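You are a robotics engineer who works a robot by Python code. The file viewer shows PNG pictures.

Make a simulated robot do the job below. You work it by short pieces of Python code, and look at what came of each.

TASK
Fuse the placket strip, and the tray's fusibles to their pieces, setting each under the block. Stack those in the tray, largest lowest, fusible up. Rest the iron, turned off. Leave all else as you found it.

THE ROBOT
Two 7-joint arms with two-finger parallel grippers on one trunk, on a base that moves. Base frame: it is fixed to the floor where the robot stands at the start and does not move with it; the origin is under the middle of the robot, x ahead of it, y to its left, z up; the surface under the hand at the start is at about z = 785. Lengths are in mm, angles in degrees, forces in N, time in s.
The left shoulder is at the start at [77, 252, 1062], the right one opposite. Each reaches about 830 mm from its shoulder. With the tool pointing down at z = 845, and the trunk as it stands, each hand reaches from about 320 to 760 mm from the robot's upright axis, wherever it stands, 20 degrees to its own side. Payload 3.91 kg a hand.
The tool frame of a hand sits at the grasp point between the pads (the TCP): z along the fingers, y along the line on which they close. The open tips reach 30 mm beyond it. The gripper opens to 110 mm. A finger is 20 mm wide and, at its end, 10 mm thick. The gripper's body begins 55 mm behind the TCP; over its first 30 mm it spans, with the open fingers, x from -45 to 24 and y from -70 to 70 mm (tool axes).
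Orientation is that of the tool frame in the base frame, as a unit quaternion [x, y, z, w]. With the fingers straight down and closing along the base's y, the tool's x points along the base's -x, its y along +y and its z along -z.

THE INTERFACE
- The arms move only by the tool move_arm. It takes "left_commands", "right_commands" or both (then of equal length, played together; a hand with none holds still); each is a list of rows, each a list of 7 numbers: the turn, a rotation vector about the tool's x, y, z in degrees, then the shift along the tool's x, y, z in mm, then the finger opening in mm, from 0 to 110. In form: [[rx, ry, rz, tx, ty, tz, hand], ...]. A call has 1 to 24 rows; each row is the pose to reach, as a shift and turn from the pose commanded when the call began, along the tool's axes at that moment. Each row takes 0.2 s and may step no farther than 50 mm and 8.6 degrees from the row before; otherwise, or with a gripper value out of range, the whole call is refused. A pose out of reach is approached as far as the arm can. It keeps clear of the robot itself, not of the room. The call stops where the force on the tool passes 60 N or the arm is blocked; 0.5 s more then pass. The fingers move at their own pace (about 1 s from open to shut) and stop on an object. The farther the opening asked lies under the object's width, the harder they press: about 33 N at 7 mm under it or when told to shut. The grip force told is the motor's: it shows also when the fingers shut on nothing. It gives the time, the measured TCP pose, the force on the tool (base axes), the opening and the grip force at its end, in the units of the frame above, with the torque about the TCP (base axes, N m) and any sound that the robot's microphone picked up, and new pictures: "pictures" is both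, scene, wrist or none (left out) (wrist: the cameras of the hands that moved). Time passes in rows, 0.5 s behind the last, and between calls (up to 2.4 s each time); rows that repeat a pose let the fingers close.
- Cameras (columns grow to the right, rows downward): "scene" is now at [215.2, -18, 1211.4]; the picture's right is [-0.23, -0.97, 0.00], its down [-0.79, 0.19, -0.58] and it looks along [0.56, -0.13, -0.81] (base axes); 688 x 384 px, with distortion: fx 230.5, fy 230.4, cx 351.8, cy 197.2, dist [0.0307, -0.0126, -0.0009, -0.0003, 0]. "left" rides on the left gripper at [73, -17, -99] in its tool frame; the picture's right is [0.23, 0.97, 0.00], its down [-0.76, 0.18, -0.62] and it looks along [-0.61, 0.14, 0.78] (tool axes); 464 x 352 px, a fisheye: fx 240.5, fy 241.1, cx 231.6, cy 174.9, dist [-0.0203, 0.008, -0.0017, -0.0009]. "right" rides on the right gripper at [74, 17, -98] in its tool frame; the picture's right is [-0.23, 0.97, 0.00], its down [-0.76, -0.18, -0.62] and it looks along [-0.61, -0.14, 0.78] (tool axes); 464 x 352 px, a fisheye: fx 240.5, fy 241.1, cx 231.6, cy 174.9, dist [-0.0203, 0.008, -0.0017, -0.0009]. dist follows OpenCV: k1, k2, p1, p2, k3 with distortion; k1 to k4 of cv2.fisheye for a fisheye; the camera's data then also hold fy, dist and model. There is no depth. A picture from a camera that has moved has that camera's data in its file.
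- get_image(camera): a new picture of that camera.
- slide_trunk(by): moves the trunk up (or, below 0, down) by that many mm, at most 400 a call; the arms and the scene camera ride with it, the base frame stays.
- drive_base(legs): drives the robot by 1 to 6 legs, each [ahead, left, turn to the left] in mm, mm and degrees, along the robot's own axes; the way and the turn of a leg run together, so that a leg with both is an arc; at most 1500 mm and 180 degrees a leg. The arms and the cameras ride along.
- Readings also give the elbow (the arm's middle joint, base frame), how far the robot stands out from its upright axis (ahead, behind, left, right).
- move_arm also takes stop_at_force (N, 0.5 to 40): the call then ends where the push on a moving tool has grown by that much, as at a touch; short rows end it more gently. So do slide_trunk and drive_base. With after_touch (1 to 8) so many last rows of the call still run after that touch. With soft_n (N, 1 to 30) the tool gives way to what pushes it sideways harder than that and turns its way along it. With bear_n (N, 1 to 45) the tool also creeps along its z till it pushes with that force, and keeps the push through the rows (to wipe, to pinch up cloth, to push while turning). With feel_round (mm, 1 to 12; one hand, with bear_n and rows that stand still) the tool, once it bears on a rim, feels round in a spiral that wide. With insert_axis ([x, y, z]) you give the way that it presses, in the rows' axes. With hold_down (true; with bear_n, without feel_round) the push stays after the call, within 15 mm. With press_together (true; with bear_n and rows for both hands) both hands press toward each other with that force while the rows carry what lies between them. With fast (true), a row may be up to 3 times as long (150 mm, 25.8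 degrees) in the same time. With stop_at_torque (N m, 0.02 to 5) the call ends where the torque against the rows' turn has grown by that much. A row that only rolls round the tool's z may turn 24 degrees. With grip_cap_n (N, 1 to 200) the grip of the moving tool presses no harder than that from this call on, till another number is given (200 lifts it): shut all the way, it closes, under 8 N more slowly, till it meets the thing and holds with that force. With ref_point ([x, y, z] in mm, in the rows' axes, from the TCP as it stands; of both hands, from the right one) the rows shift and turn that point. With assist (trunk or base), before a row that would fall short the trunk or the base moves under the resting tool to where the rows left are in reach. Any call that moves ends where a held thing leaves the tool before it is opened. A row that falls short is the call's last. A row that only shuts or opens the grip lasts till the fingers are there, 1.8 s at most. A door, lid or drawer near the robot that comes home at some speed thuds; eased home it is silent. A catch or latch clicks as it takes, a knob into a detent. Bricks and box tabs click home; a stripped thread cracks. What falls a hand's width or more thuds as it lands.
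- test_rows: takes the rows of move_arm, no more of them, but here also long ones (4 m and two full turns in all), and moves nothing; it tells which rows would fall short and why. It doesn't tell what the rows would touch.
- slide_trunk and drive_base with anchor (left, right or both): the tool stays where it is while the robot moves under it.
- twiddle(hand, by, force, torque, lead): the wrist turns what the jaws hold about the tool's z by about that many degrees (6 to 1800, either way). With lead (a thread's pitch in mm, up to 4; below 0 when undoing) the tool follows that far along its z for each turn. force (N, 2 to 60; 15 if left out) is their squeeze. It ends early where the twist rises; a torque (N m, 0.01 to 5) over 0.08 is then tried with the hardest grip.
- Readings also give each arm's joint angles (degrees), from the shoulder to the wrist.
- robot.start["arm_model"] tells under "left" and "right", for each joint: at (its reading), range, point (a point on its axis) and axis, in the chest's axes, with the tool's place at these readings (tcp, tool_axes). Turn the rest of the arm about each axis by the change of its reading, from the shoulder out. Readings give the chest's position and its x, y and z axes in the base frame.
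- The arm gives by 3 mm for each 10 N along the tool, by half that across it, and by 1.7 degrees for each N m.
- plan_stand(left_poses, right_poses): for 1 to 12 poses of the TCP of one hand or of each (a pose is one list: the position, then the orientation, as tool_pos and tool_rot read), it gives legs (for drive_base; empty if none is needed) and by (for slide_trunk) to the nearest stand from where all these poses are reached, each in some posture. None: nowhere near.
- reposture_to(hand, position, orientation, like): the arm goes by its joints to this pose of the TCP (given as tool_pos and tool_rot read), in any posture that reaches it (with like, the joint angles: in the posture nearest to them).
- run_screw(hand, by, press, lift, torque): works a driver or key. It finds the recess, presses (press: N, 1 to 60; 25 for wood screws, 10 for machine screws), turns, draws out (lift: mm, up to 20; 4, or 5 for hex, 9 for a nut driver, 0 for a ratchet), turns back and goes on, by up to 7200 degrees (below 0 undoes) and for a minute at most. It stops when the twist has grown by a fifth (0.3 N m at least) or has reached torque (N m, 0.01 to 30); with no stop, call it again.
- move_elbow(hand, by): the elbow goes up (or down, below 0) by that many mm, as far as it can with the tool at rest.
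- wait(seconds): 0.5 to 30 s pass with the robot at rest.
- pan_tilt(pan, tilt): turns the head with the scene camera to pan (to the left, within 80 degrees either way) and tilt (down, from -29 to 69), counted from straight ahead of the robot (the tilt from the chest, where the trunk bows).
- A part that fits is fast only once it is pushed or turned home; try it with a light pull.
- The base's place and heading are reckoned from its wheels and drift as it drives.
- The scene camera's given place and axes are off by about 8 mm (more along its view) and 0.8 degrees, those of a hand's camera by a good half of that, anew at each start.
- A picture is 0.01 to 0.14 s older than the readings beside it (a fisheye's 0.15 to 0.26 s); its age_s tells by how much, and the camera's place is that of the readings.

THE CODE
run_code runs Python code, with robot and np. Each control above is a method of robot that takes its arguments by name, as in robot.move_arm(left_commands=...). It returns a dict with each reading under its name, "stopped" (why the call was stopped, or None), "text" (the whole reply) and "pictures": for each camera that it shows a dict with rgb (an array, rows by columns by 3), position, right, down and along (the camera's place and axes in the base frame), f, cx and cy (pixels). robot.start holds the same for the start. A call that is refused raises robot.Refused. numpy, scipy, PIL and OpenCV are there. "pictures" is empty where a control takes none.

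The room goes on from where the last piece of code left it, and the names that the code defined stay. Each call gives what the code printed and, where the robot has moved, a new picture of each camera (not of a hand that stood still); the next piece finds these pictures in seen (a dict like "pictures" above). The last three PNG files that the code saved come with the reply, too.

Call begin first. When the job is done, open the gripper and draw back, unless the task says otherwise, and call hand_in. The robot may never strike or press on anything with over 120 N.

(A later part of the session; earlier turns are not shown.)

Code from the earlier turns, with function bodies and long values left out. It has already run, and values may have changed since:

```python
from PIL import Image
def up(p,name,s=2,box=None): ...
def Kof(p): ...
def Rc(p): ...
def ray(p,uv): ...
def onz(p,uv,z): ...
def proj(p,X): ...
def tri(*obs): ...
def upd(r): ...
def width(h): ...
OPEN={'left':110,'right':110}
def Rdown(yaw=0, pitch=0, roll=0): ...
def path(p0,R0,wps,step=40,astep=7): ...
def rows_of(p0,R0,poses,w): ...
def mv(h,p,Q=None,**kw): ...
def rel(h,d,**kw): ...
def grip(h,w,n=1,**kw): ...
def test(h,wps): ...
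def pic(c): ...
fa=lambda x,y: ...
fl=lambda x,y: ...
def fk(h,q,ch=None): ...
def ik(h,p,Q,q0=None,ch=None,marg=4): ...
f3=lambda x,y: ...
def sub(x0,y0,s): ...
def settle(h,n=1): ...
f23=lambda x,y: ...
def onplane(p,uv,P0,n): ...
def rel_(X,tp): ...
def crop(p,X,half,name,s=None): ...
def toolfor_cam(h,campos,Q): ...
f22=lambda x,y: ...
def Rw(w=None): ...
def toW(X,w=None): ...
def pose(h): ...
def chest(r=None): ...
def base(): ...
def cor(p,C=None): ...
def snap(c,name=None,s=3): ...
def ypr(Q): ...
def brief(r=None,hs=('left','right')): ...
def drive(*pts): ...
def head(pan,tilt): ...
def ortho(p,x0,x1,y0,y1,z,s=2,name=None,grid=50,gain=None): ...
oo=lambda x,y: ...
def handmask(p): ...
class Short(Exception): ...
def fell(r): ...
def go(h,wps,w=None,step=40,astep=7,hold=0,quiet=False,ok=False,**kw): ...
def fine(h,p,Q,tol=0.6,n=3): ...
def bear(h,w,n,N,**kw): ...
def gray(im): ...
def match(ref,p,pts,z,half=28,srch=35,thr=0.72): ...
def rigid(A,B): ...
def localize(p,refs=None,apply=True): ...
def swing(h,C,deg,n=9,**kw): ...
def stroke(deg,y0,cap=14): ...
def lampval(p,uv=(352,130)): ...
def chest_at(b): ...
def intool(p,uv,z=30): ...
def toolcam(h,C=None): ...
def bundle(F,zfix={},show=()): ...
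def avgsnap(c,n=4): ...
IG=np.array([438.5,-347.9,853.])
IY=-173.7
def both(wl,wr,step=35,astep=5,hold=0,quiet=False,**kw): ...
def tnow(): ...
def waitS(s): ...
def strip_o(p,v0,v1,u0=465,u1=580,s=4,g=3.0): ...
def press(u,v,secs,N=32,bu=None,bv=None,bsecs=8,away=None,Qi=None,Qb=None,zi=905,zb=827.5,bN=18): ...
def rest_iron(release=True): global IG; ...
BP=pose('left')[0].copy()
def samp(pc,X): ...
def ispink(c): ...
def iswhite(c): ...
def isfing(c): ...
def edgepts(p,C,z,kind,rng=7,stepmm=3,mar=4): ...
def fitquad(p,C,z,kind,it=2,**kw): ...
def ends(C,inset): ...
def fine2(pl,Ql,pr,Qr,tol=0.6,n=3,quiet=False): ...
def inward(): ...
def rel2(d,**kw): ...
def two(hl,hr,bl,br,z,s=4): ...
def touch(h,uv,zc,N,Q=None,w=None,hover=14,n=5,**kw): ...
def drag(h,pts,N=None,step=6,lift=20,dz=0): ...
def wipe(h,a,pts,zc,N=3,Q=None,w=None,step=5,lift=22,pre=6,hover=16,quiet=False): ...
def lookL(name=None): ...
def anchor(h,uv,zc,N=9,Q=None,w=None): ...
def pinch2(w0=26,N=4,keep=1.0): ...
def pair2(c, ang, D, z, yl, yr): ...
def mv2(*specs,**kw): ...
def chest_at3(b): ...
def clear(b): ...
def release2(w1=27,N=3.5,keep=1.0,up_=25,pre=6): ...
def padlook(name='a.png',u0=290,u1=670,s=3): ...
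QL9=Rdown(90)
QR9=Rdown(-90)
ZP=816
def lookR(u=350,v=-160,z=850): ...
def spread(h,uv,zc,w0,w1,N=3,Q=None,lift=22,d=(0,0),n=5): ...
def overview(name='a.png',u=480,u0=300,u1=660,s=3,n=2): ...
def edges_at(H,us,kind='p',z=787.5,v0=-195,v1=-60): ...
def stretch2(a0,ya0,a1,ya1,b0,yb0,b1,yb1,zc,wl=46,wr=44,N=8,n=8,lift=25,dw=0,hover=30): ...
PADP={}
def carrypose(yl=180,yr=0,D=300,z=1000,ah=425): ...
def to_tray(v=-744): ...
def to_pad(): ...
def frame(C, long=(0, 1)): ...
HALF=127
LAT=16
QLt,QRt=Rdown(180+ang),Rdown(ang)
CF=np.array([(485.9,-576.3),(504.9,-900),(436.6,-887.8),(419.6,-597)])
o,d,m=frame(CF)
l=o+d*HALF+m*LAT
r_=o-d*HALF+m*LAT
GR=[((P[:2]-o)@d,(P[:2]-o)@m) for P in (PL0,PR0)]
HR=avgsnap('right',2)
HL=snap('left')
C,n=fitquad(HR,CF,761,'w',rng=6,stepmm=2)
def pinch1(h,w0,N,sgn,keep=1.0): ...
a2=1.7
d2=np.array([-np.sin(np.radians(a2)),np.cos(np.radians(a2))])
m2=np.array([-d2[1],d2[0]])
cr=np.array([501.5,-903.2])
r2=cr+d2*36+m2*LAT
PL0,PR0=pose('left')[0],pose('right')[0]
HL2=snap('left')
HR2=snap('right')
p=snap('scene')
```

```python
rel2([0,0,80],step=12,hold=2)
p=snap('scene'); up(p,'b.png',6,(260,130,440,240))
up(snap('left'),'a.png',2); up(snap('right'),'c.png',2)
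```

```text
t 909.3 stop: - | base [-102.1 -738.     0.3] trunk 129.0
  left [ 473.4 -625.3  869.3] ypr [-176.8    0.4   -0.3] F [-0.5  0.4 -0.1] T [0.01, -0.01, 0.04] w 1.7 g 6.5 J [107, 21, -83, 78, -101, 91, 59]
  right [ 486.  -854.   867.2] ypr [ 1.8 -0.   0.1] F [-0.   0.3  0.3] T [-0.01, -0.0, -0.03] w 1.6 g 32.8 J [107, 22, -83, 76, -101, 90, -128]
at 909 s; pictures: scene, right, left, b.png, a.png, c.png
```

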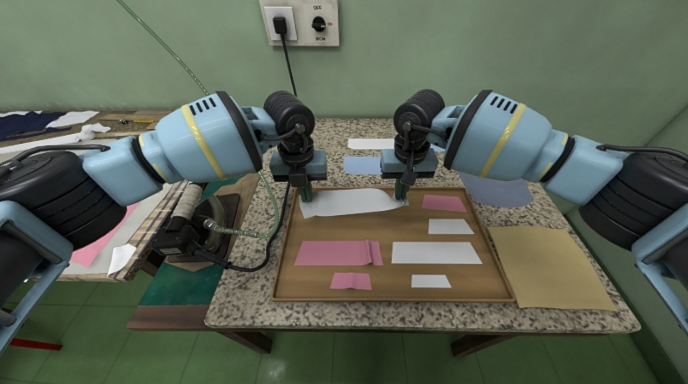

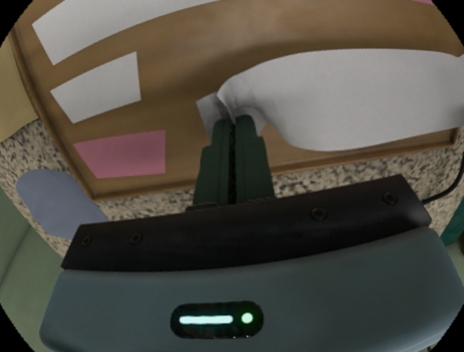

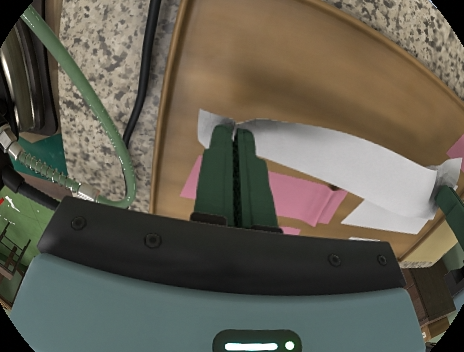

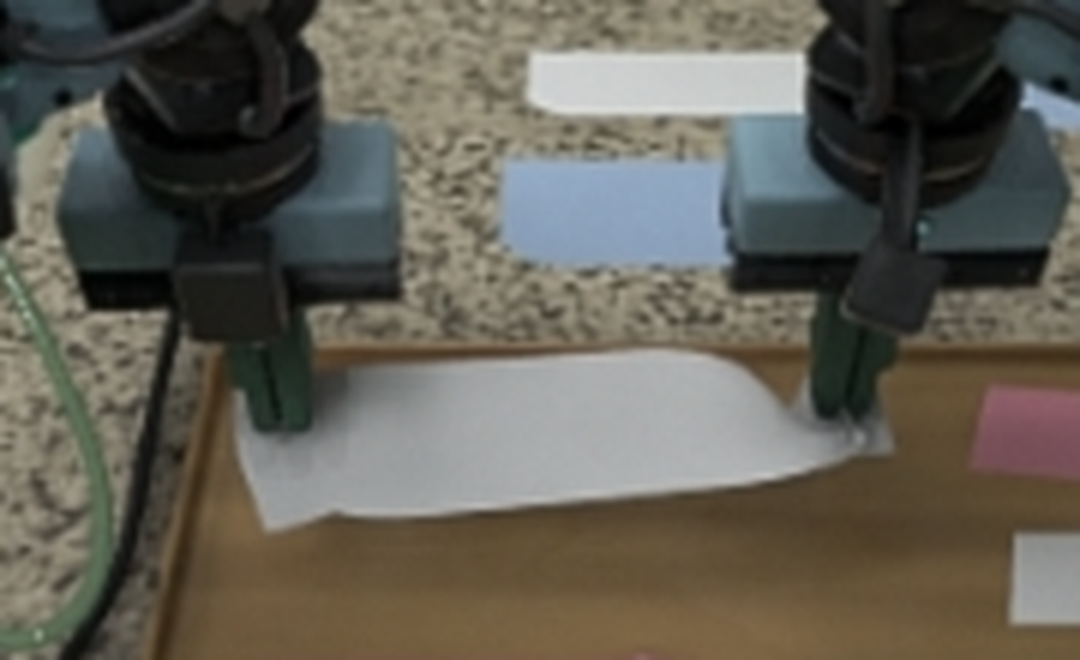

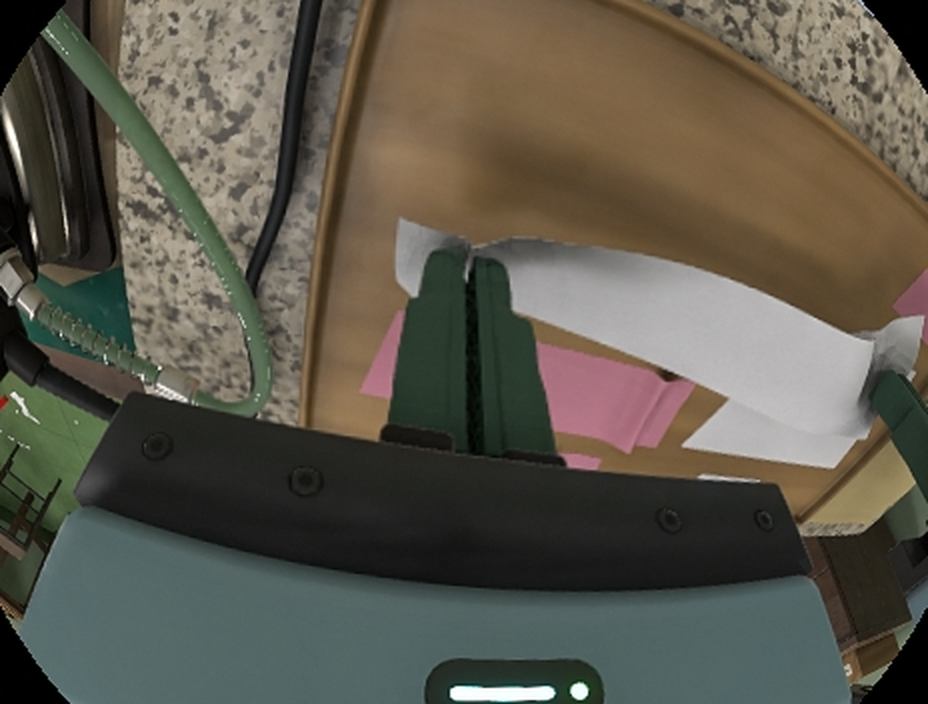

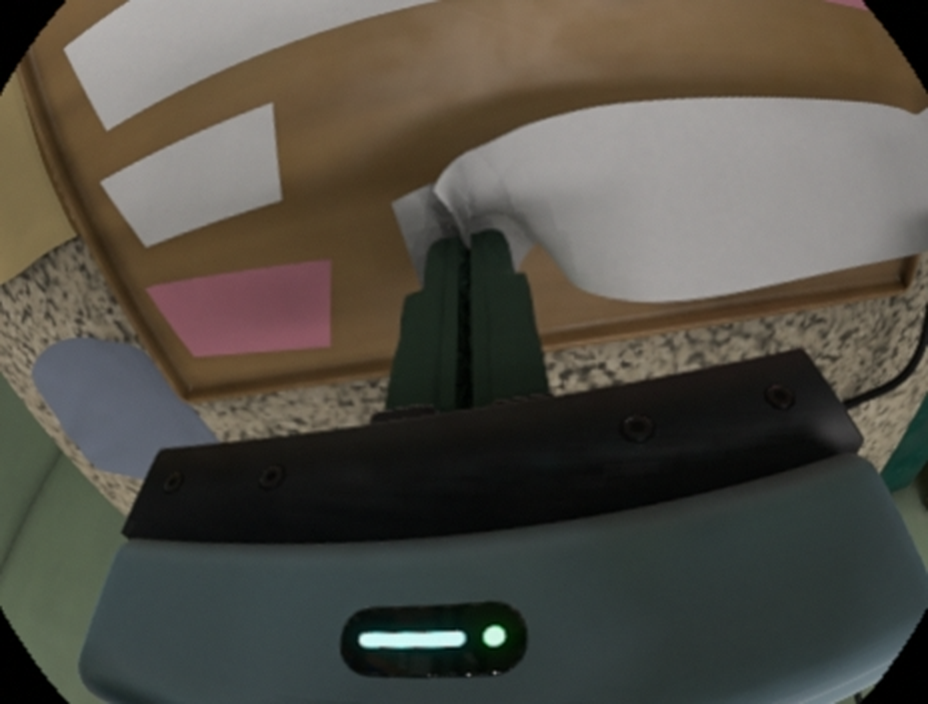

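```python
def cur2():
    pl,pr=pose('left')[0],pose('right')[0]; d=(pl-pr)[:2]
    a=np.degrees(np.arctan2(-d[0],d[1])); yl=(ypr(pose('left')[1])[0]-a)%360; yr=(ypr(pose('right')[1])[0]-a+90)%360-90
    return (pl+pr)[:2]/2,a,float(np.linalg.norm(d)),(pl[2]+pr[2])/2,yl,yr
def glide2(c,a,z,n=10,D=None,**kw):
    c0,a0,D0,z0,yl,yr=cur2(); D=D or D0
    return mv2(*[(c0+(np.array(c)-c0)*t,a0+(a-a0)*t,D0+(D-D0)*t,z0+(z-z0)*t,yl,yr) for t in np.linspace(0,1,n+1)[1:]],**kw)
print(cur2())
glide2((470,-750),2,940,n=3,quiet=True,step=25); cp=carrypose(); glide2(cp[0],cp[1],990,n=6,quiet=True,step=30)
T=to_pad()
oP,dP,mP=frame(PADP[1]); print(oP,dP,mP)
glide2(oP+mP*(LAT+3),-90,860,n=12,hold=2)
padlook();
```

```text
(array([ 479.7, -739.6]), np.float64(3.144168131622576), 229.0084714590271, np.float64(868.2499999999999), np.float64(180.08338050204503), np.float64(-1.3056805755272904))
t 921.9 stop: - | base [ -7.   -0.5 -19.3] trunk 127.0
  left [436.8 -36.1 988.3] ypr [160.4  -0.2   0.3] F [-0.6  0.7 -0.4] T [-0.01, 0.01, -0.03] w 1.7 g 6.7 J [117, 33, -79, 116, -86, 100, 83]
  right [ 356.2 -253.9  991.2] ypr [-21.1  -0.   -0.3] F [-0.1 -0.  -0.8] T [-0.0, 0.01, 0.03] w 1.6 g 33.1 J [117, 34, -79, 117, -86, 100, -95]
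localize: 48/53, rms 1.1, turn -0.93, shift [ -5.  -18.9] at [ 569.  -114.1]
[-10.2 -10.1 -20.2]
[ 480.4 -160.6] [ 1. -0.] [0. 1.]
t 927.7 stop: - | base [ -9.9 -10.2 -20.2] trunk 127.0
  left [ 594.9 -140.4  859.6] ypr [90.6  0.1  0.1] F [ 0.3 -0.2  0.1] T [0.02, 0.0, -0.02] w 1.7 g 6.2 J [109, 14, -87, 64, -98, 87, -19]
  right [ 365.  -141.1  860.2] ypr [-90.8  -0.2  -0. ] F [ 0.1 -0.2 -0.4] T [-0.0, 0.02, 0.03] w 1.6 g 32.8 J [104, 14, -89, 108, -103, 92, -16]
at 928 s; pictures: scene, right, left, a.png
```

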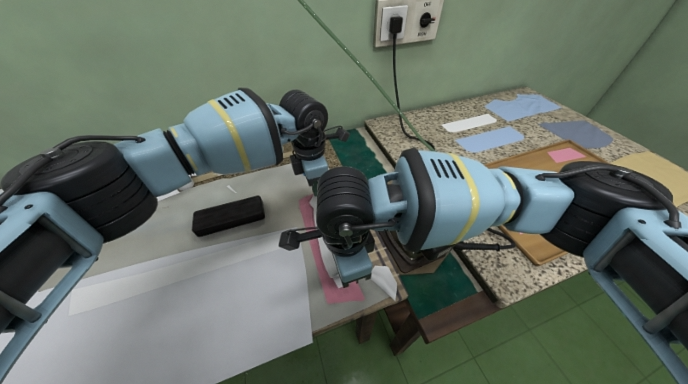

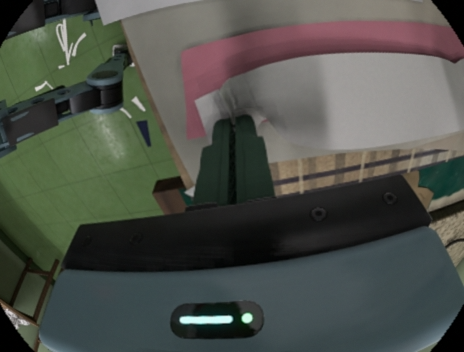

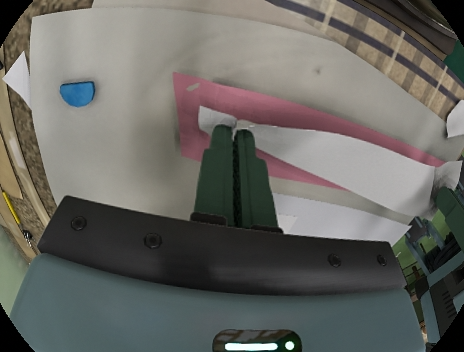

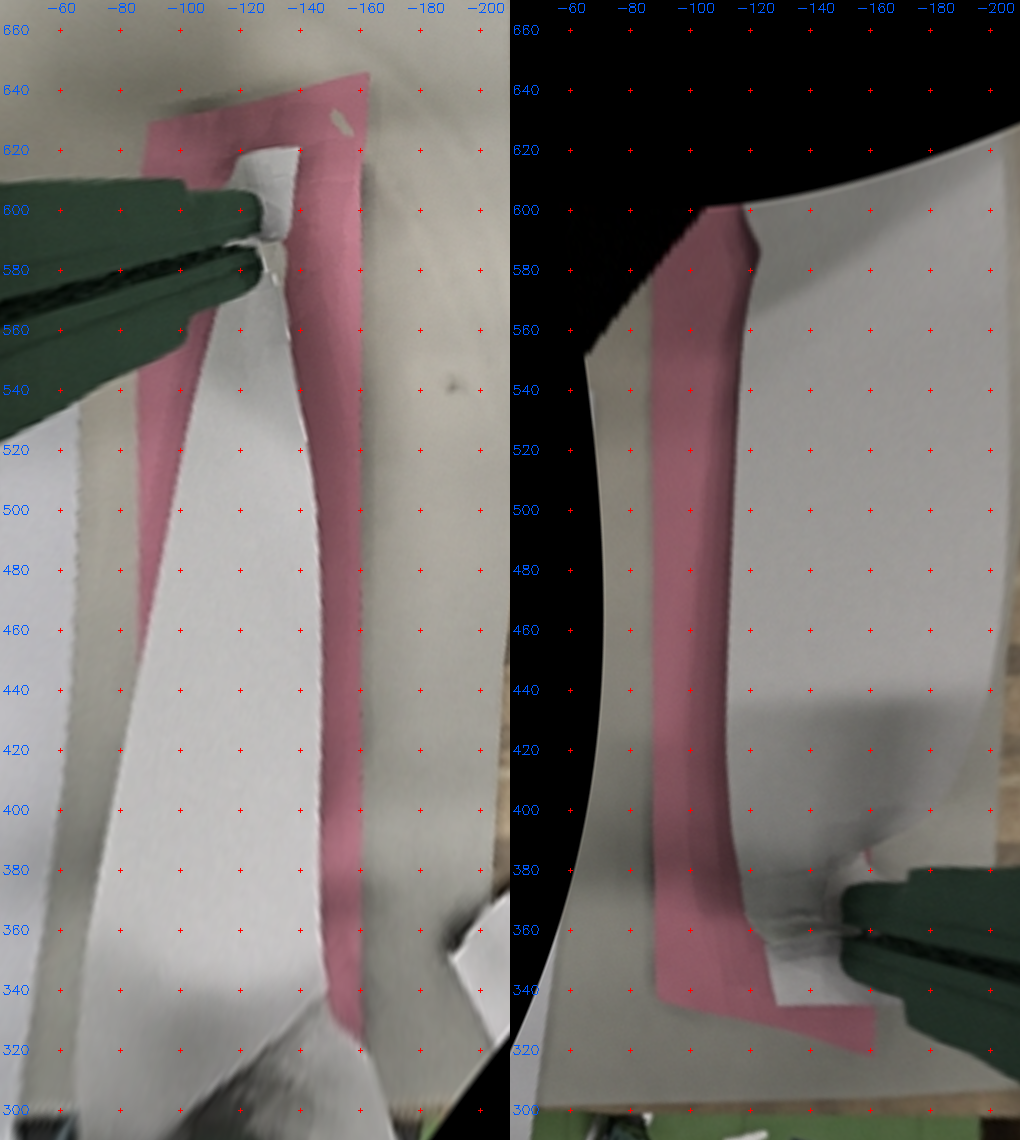

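```python
Ql,Qr=pose('left')[1],pose('right')[1]
both([([598,-124,858],Ql),([598,-130,835],Ql),([598,-142.5,820],Ql)],[([368.5,-124,858],Qr),([368.5,-128,835],Qr),([368.5,-135,823],Qr)],step=8,hold=1)
def open1(h,w1,sgn,keep=1.0,n=6):
    ws=list(np.linspace(0,w1,n+1)[1:])+[w1]; sh=[-keep*(max(w,1.5)-1.5)/2 for w in ws]; OPEN[h]=w1
    r=upd(robot.move_arm(**{h+'_commands':[[0,0,0,0,float(sgn*s),0,float(w)] for w,s in zip(ws,sh)]})); brief(r,(h,))
open1('right',30,inward()[1])
rel('right',[0,0,25],step=10,quiet=True); mv('right',[390,-150,880],QR9,hold=2,quiet=True)
HL,HR=padlook()
```

```text
t 930.3 stop: - | base [ -9.9 -10.2 -20.2] trunk 127.0
  left [ 598.4 -142.9  821.7] ypr [90.6  0.1  0.1] F [ 0.5 -0.4  0.2] T [0.02, -0.02, 0.01] w 1.7 g 6.4 J [105, 12, -88, 60, -100, 83, -21]
  right [ 368.  -135.1  823. ] ypr [-90.8  -0.2  -0. ] F [ 0.4 -0.  -1.2] T [-0.03, 0.03, 0.02] w 1.6 g 33.2 J [101, 13, -92, 105, -107, 89, -17]
t 931.9 stop: - | base [ -9.9 -10.2 -20.2] trunk 127.0
  right [ 353.9 -134.5  823.7] ypr [-90.9  -0.1   0.2] F [ 0.3  0.3 -0.3] T [0.02, 0.01, 0.01] w 30.1 g 0.1 J [101, 14, -92, 108, -108, 89, -14]
at 934 s; pictures: scene, right, left, a.png
```

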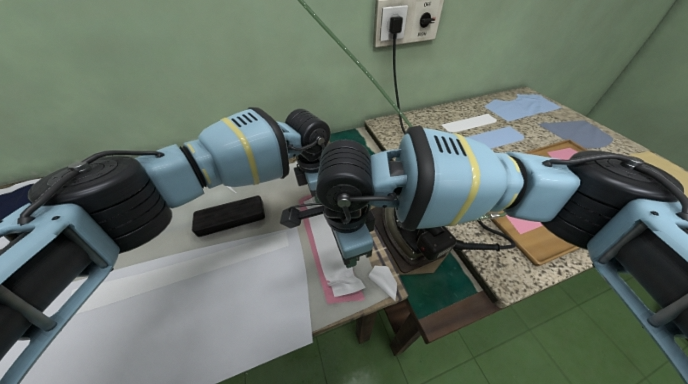

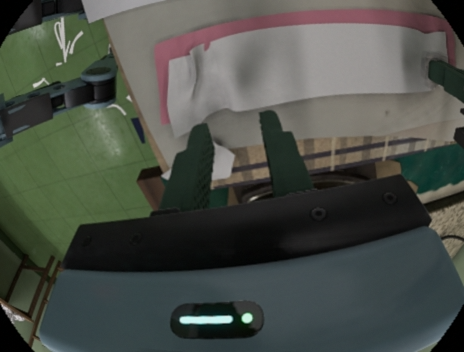

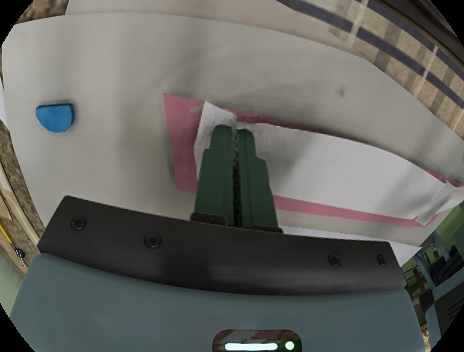

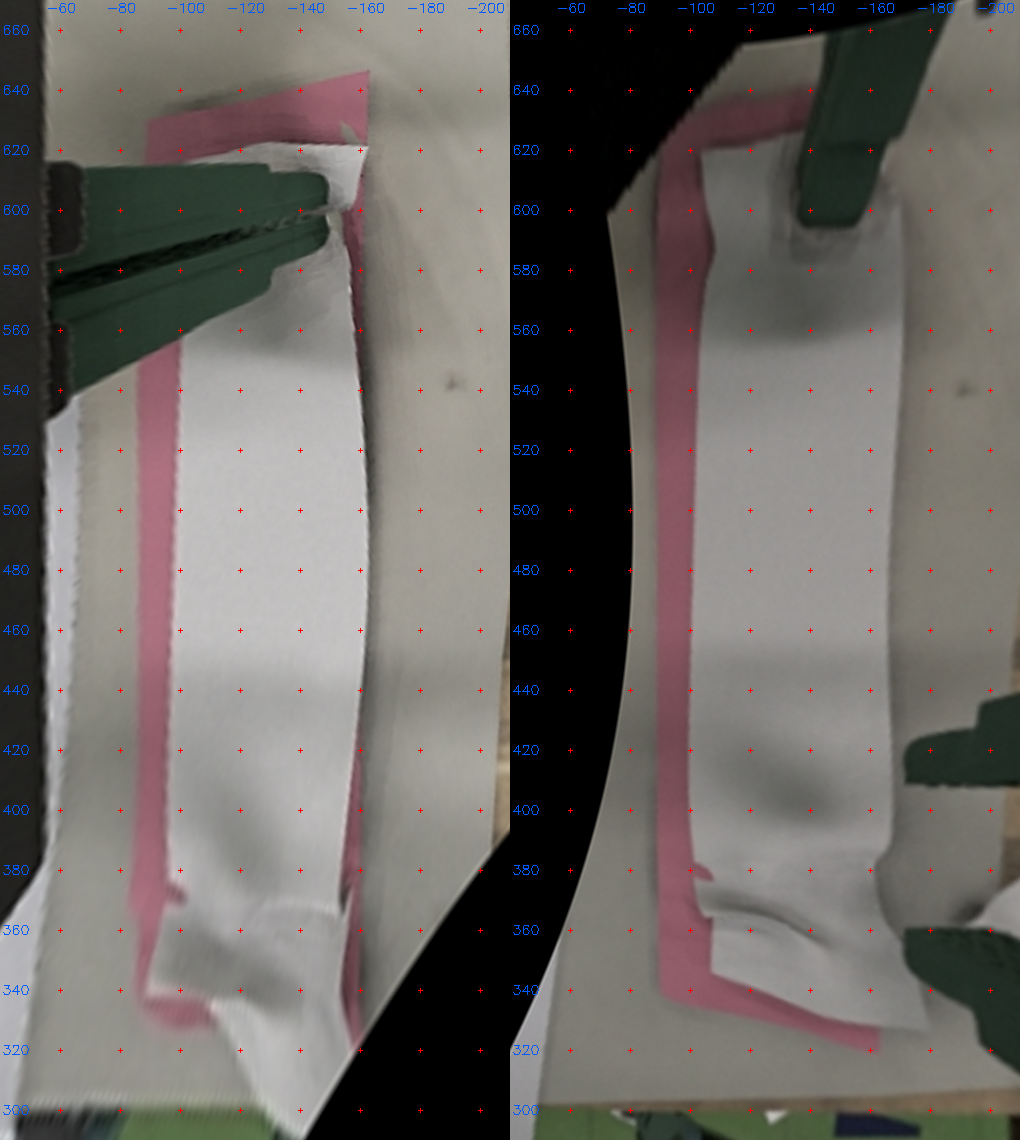

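```python
mv('left',[598.5,-133,821.5],Ql,step=3,hold=2)
HL,HR=padlook()
```

```text
t 935.1 stop: - | base [ -9.9 -10.2 -20.2] trunk 127.0
  left [ 599.8 -133.6  819.9] ypr [90.6  0.1  0.1] F [-0.  -0.4  0.4] T [-0.01, 0.01, 0.01] w 1.7 g 6.1 J [105, 14, -88, 62, -100, 83, -20]
at 935 s; pictures: scene, left, a.png
```

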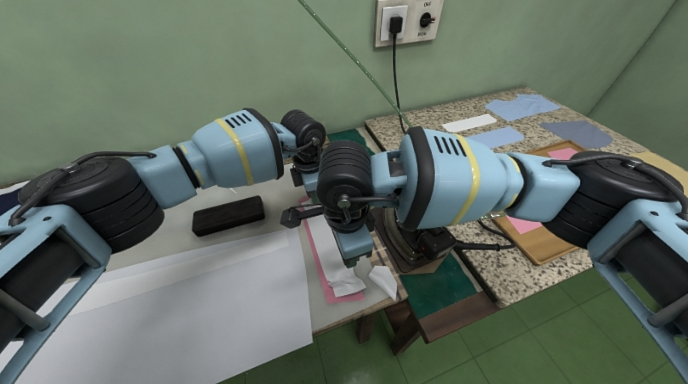

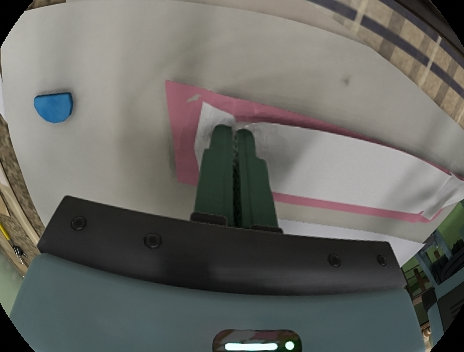

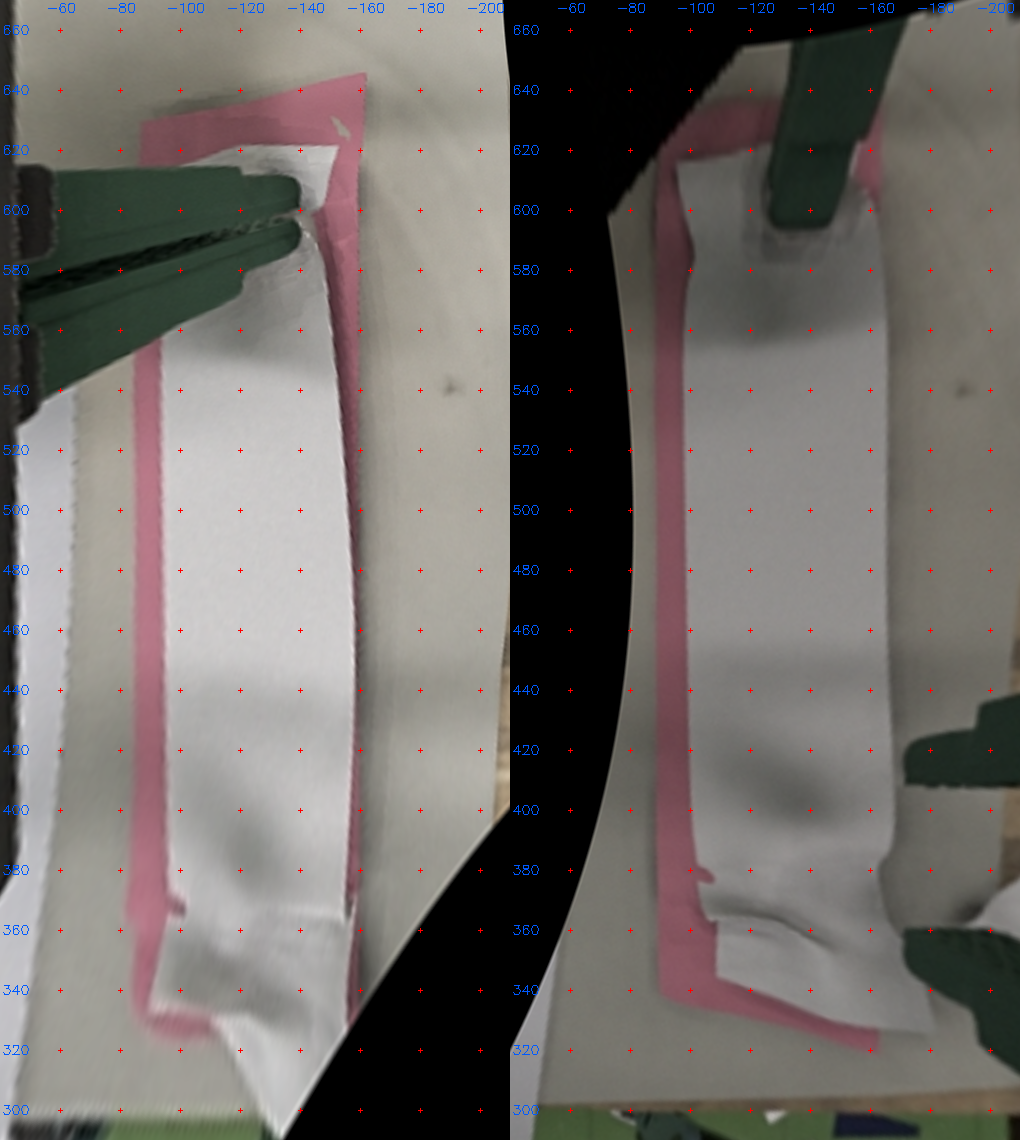

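```python
mv('left',[599,-132,822],Rdown(85.5),step=3,astep=1,hold=2)
HL,HR=padlook()
```

```text
t 936.8 stop: - | base [ -9.9 -10.2 -20.2] trunk 127.0
  left [ 598.4 -131.4  821.1] ypr [85.7  0.1  0.1] F [ 0.2 -0.2  0.3] T [-0.0, -0.03, 0.0] w 1.7 g 6.5 J [105, 14, -88, 63, -100, 83, -25]
at 937 s; pictures: scene, left, a.png
```

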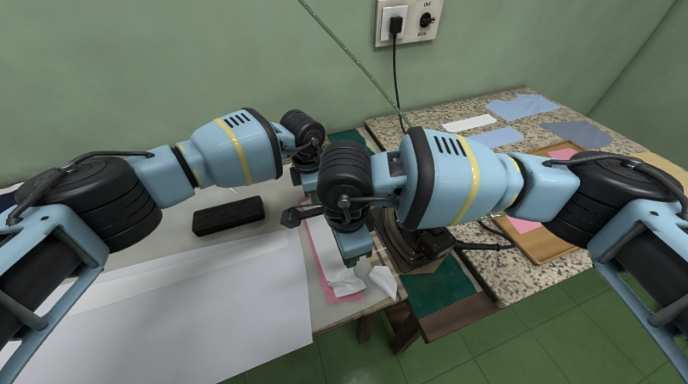

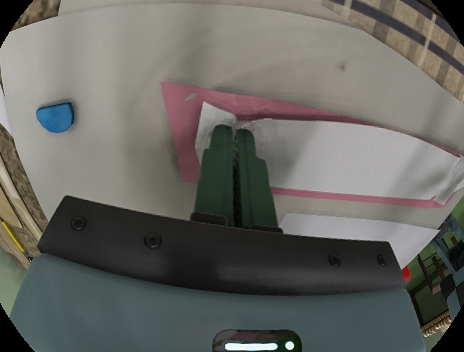

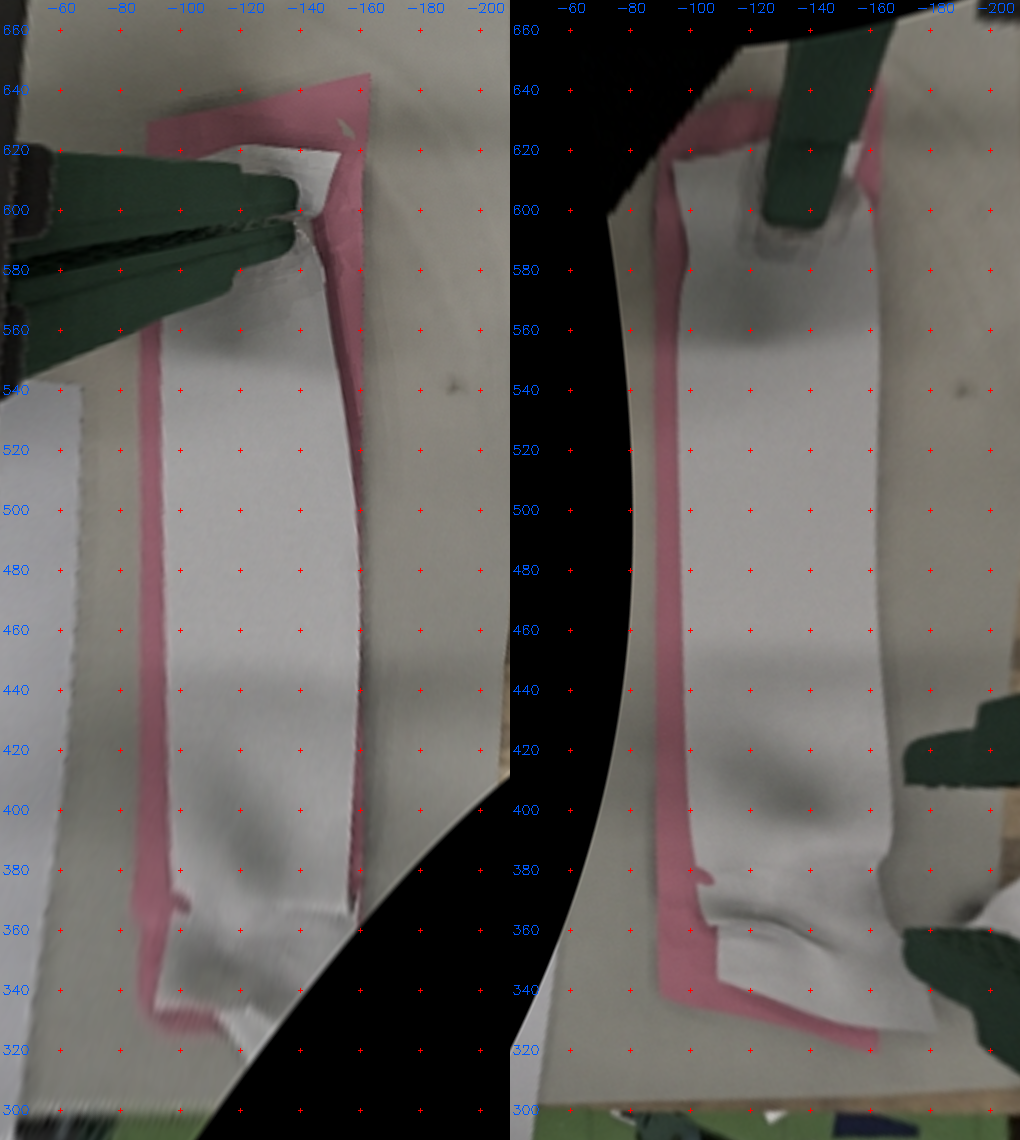

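```python
mv('left',[599,-131,821.5],Rdown(89),step=3,astep=1,hold=1,quiet=True)
OPEN['right']=0
wipe('right',(405,-132),[(404,-123)],ZP+.5,2,QR9,step=2,lift=25)
mv('right',[390,-150,880],QR9,hold=2,quiet=True)
HL,HR=padlook()
```

```text
t 942.2 stop: - | base [ -9.9 -10.2 -20.2] trunk 127.0
  right [ 403.6 -124.4  815.8] ypr [-90.    0.   -0.3] F [ 0.4 -0.1  0.9] T [-0.0, 0.01, 0.0] w 0.0 g 22.8 J [101, 8, -91, 95, -107, 88, -23]
at 944 s; pictures: scene, right, left, a.png
```

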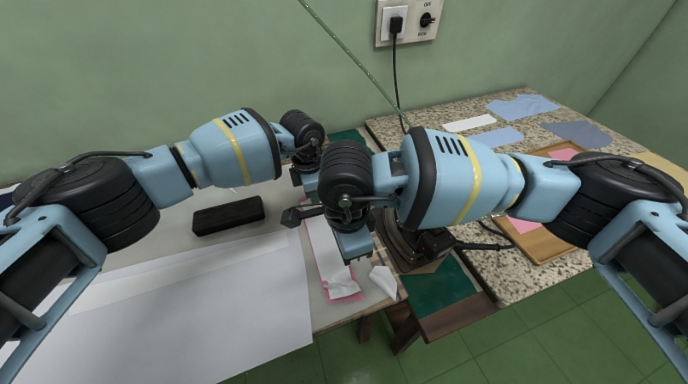

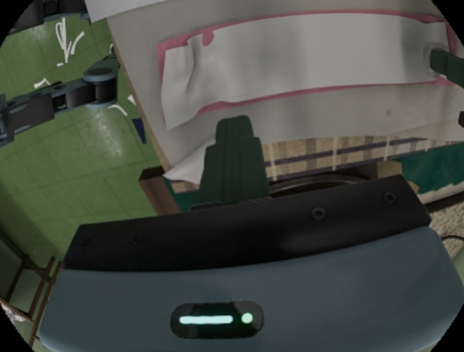

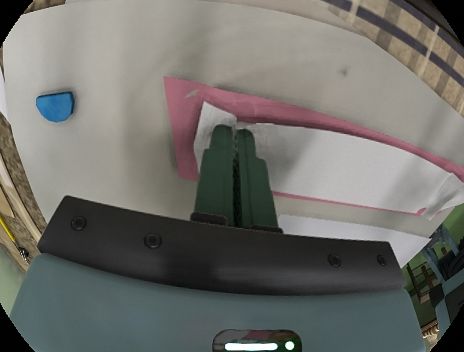

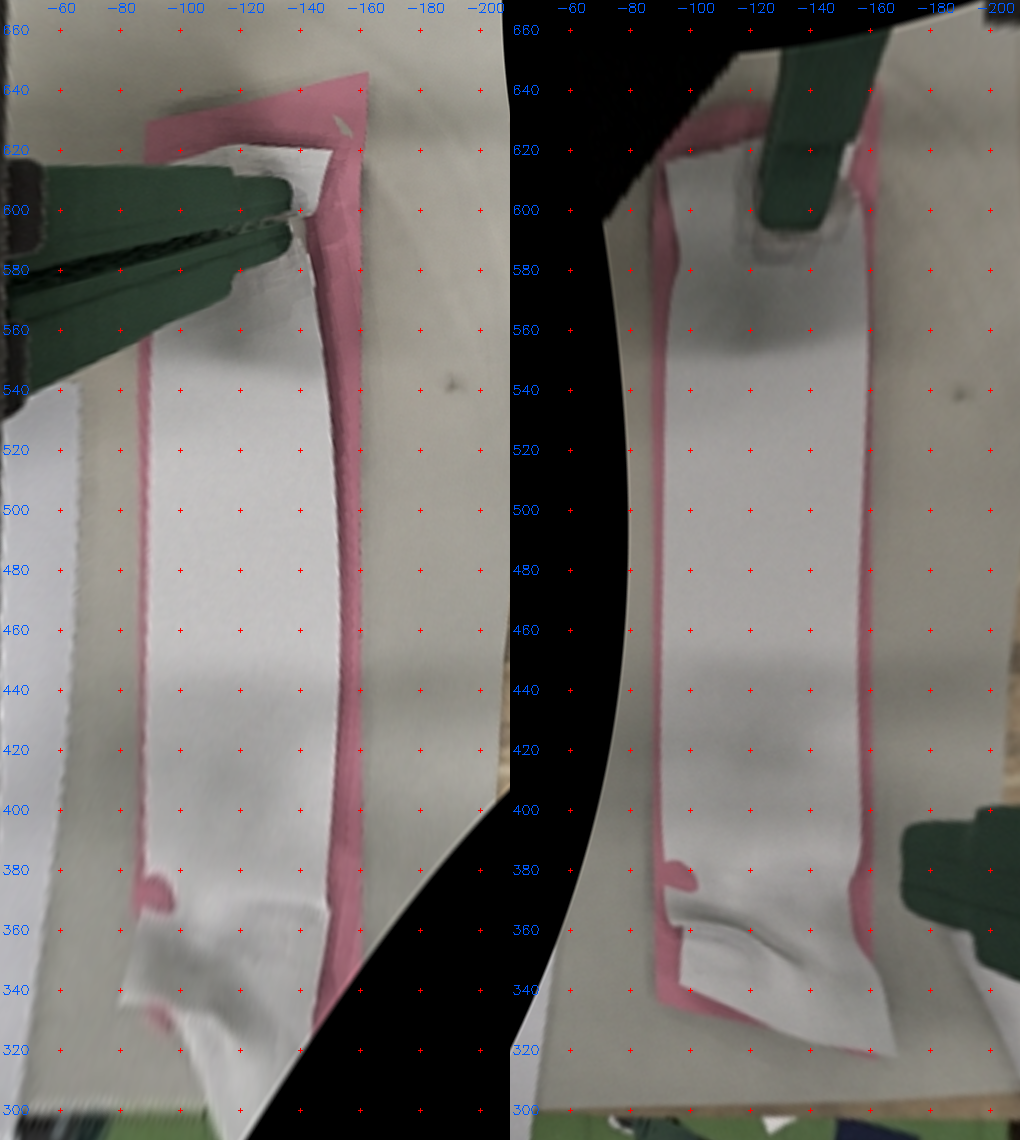

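```python
anchor('right',(430,-124),ZP+.5,7,QR9)
mv('left',[599,-132,818.5],Rdown(89),step=3,hold=1,quiet=True)
open1('left',28,inward()[0])
rel('left',[0,0,20],step=8,quiet=True); mv('left',[590,-105,875],QL9,hold=2,quiet=True)
rel('right',[0,0,20],step=8,quiet=True); mv('right',[390,-150,880],QR9,hold=2,quiet=True)
HL,HR=padlook()
```

```text
t 947.2 stop: - | base [ -9.9 -10.2 -20.2] trunk 127.0
  right [ 429.  -123.6  817.1] ypr [-90.   -0.1   0.1] F [-0.9 -0.5  6. ] T [-0.03, 0.03, 0.04] w 0.0 g 22.5 J [102, 6, -91, 89, -106, 87, -27]
t 949.9 stop: - | base [ -9.9 -10.2 -20.2] trunk 127.0
  left [ 612.7 -132.2  816.5] ypr [89.3  0.1  0.2] F [0.1 0.3 0.2] T [0.01, 0.01, 0.04] w 27.6 g 0.1 J [105, 12, -88, 57, -100, 83, -25]
at 954 s; pictures: scene, left, a.png
```

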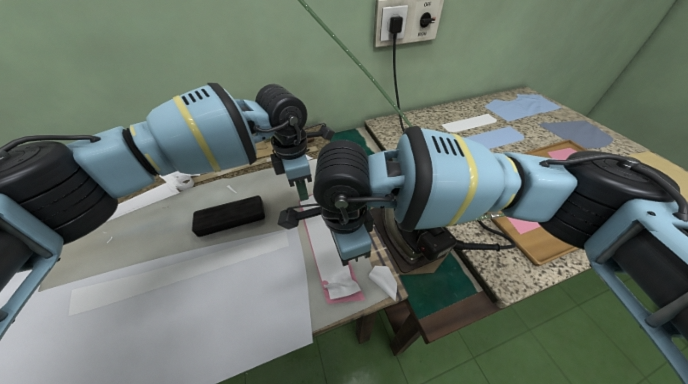

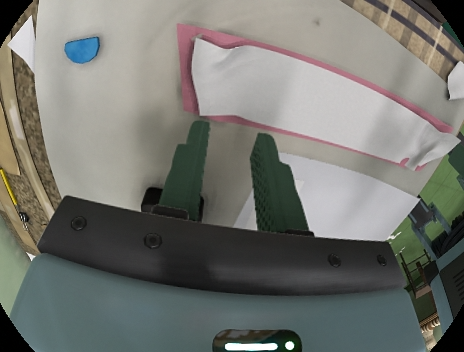

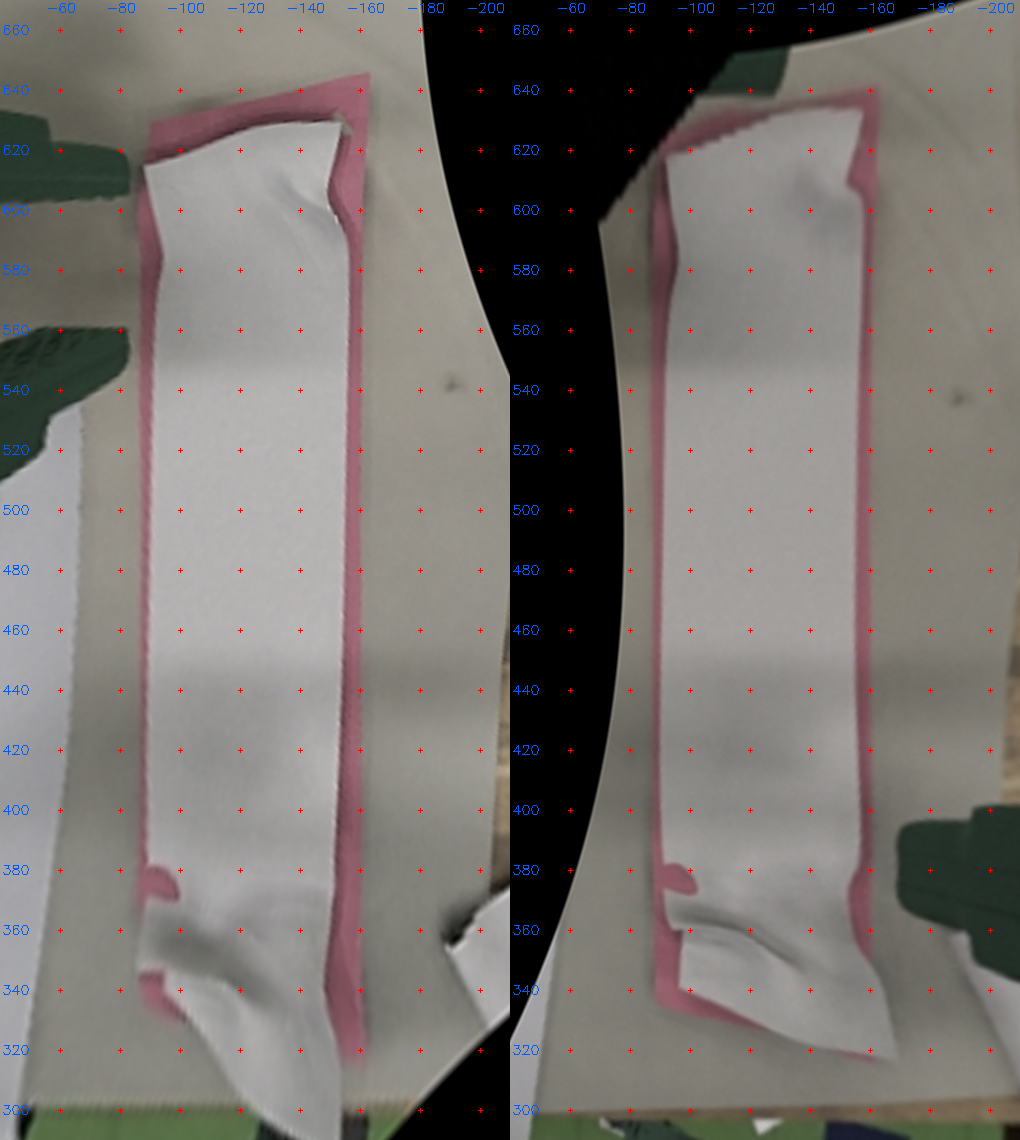

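```python
both([([600,-110,900],Rdown(140))],[([360,-130,900],Rdown(-50))],quiet=True,astep=8)
stretch2((616,-123),191,(625,-123),191,(344,-125),-12,(338,-124),-12,ZP+.5,38,38,N=6,n=6,hover=40)
def look2():
    rel2([0,0,15],quiet=True)
    both([([595,-105,875],Rdown(135)),([590,-105,875],QL9)],[([375,-140,880],Rdown(-45)),([390,-150,880],QR9)],hold=2,quiet=True,astep=8)
    return padlook()
HL,HR=look2()
```

```text
t 962.3 stop: - | base [ -9.9 -10.2 -20.2] trunk 127.0
  left [ 624.9 -124.   816.3] ypr [-169.1    0.2   -0.1] F [-2.3  0.2  6.5] T [-0.05, 0.09, -0.02] w 37.8 g 0.1 J [104, 13, -85, 55, -102, 84, 74]
  right [ 338.6 -124.9  815.9] ypr [-11.6   0.3   0.1] F [ 2.2 -1.2  7.2] T [-0.09, -0.1, 0.04] w 37.8 g 0.4 J [103, 12, -97, 110, -107, 86, -89]
at 967 s; pictures: scene, right, left, a.png
```

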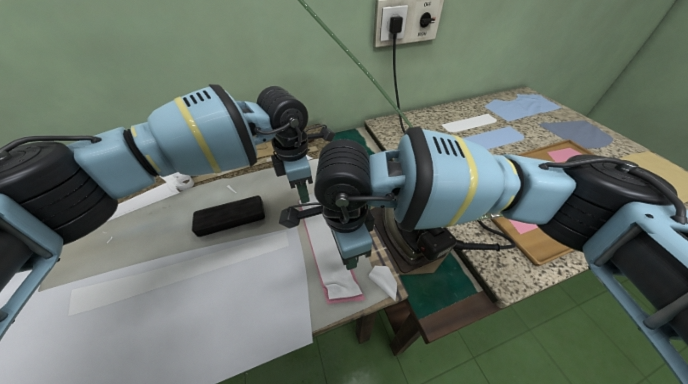

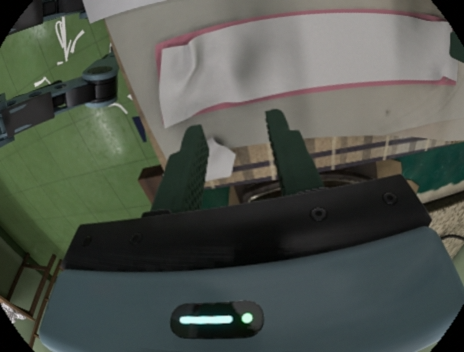

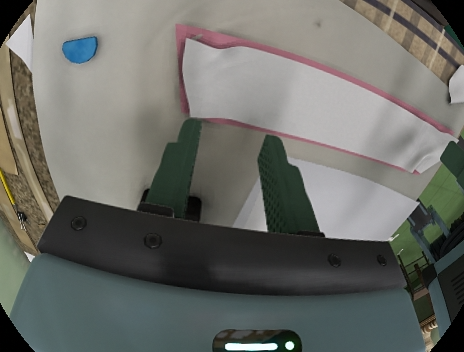

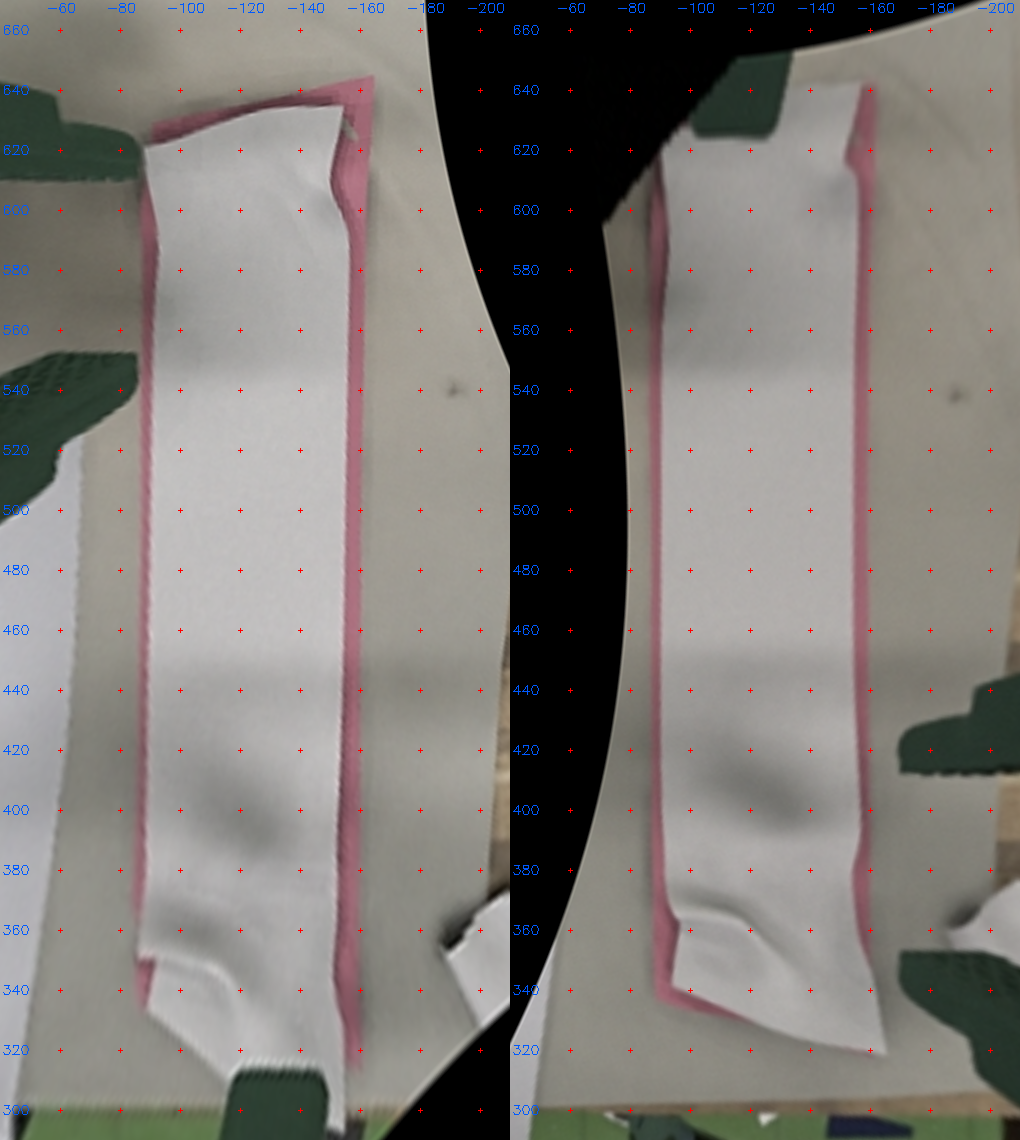

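```python
OPEN['left']=88
go('left',[([610,20,900],QL9),([BP[0],BP[1],880],QL9)],hold=1,quiet=True)
HB=snap('left'); ortho(HB,560,700,-30,190,812,3,'b.png',grid=20)
OPEN['right']=54
go('right',[([400,-200,980],Rdown(-130)),([438,-347,980],Rdown(IY)),([438,-347,935],Rdown(IY))],hold=2,quiet=True)
HI=avgsnap('right',2); S=snap('scene')
Image.fromarray(np.hstack([ortho(HI,340,600,-430,-260,745,3.5,grid=20,gain=(0,160)),ortho(S,340,600,-430,-260,745,3.5,grid=20,gain=(0,160))])).save('a.png'); print(IG)
```

```text
[ 440.3 -346.7  858.1]
at 973 s; pictures: scene, right, left, b.png, a.png
```

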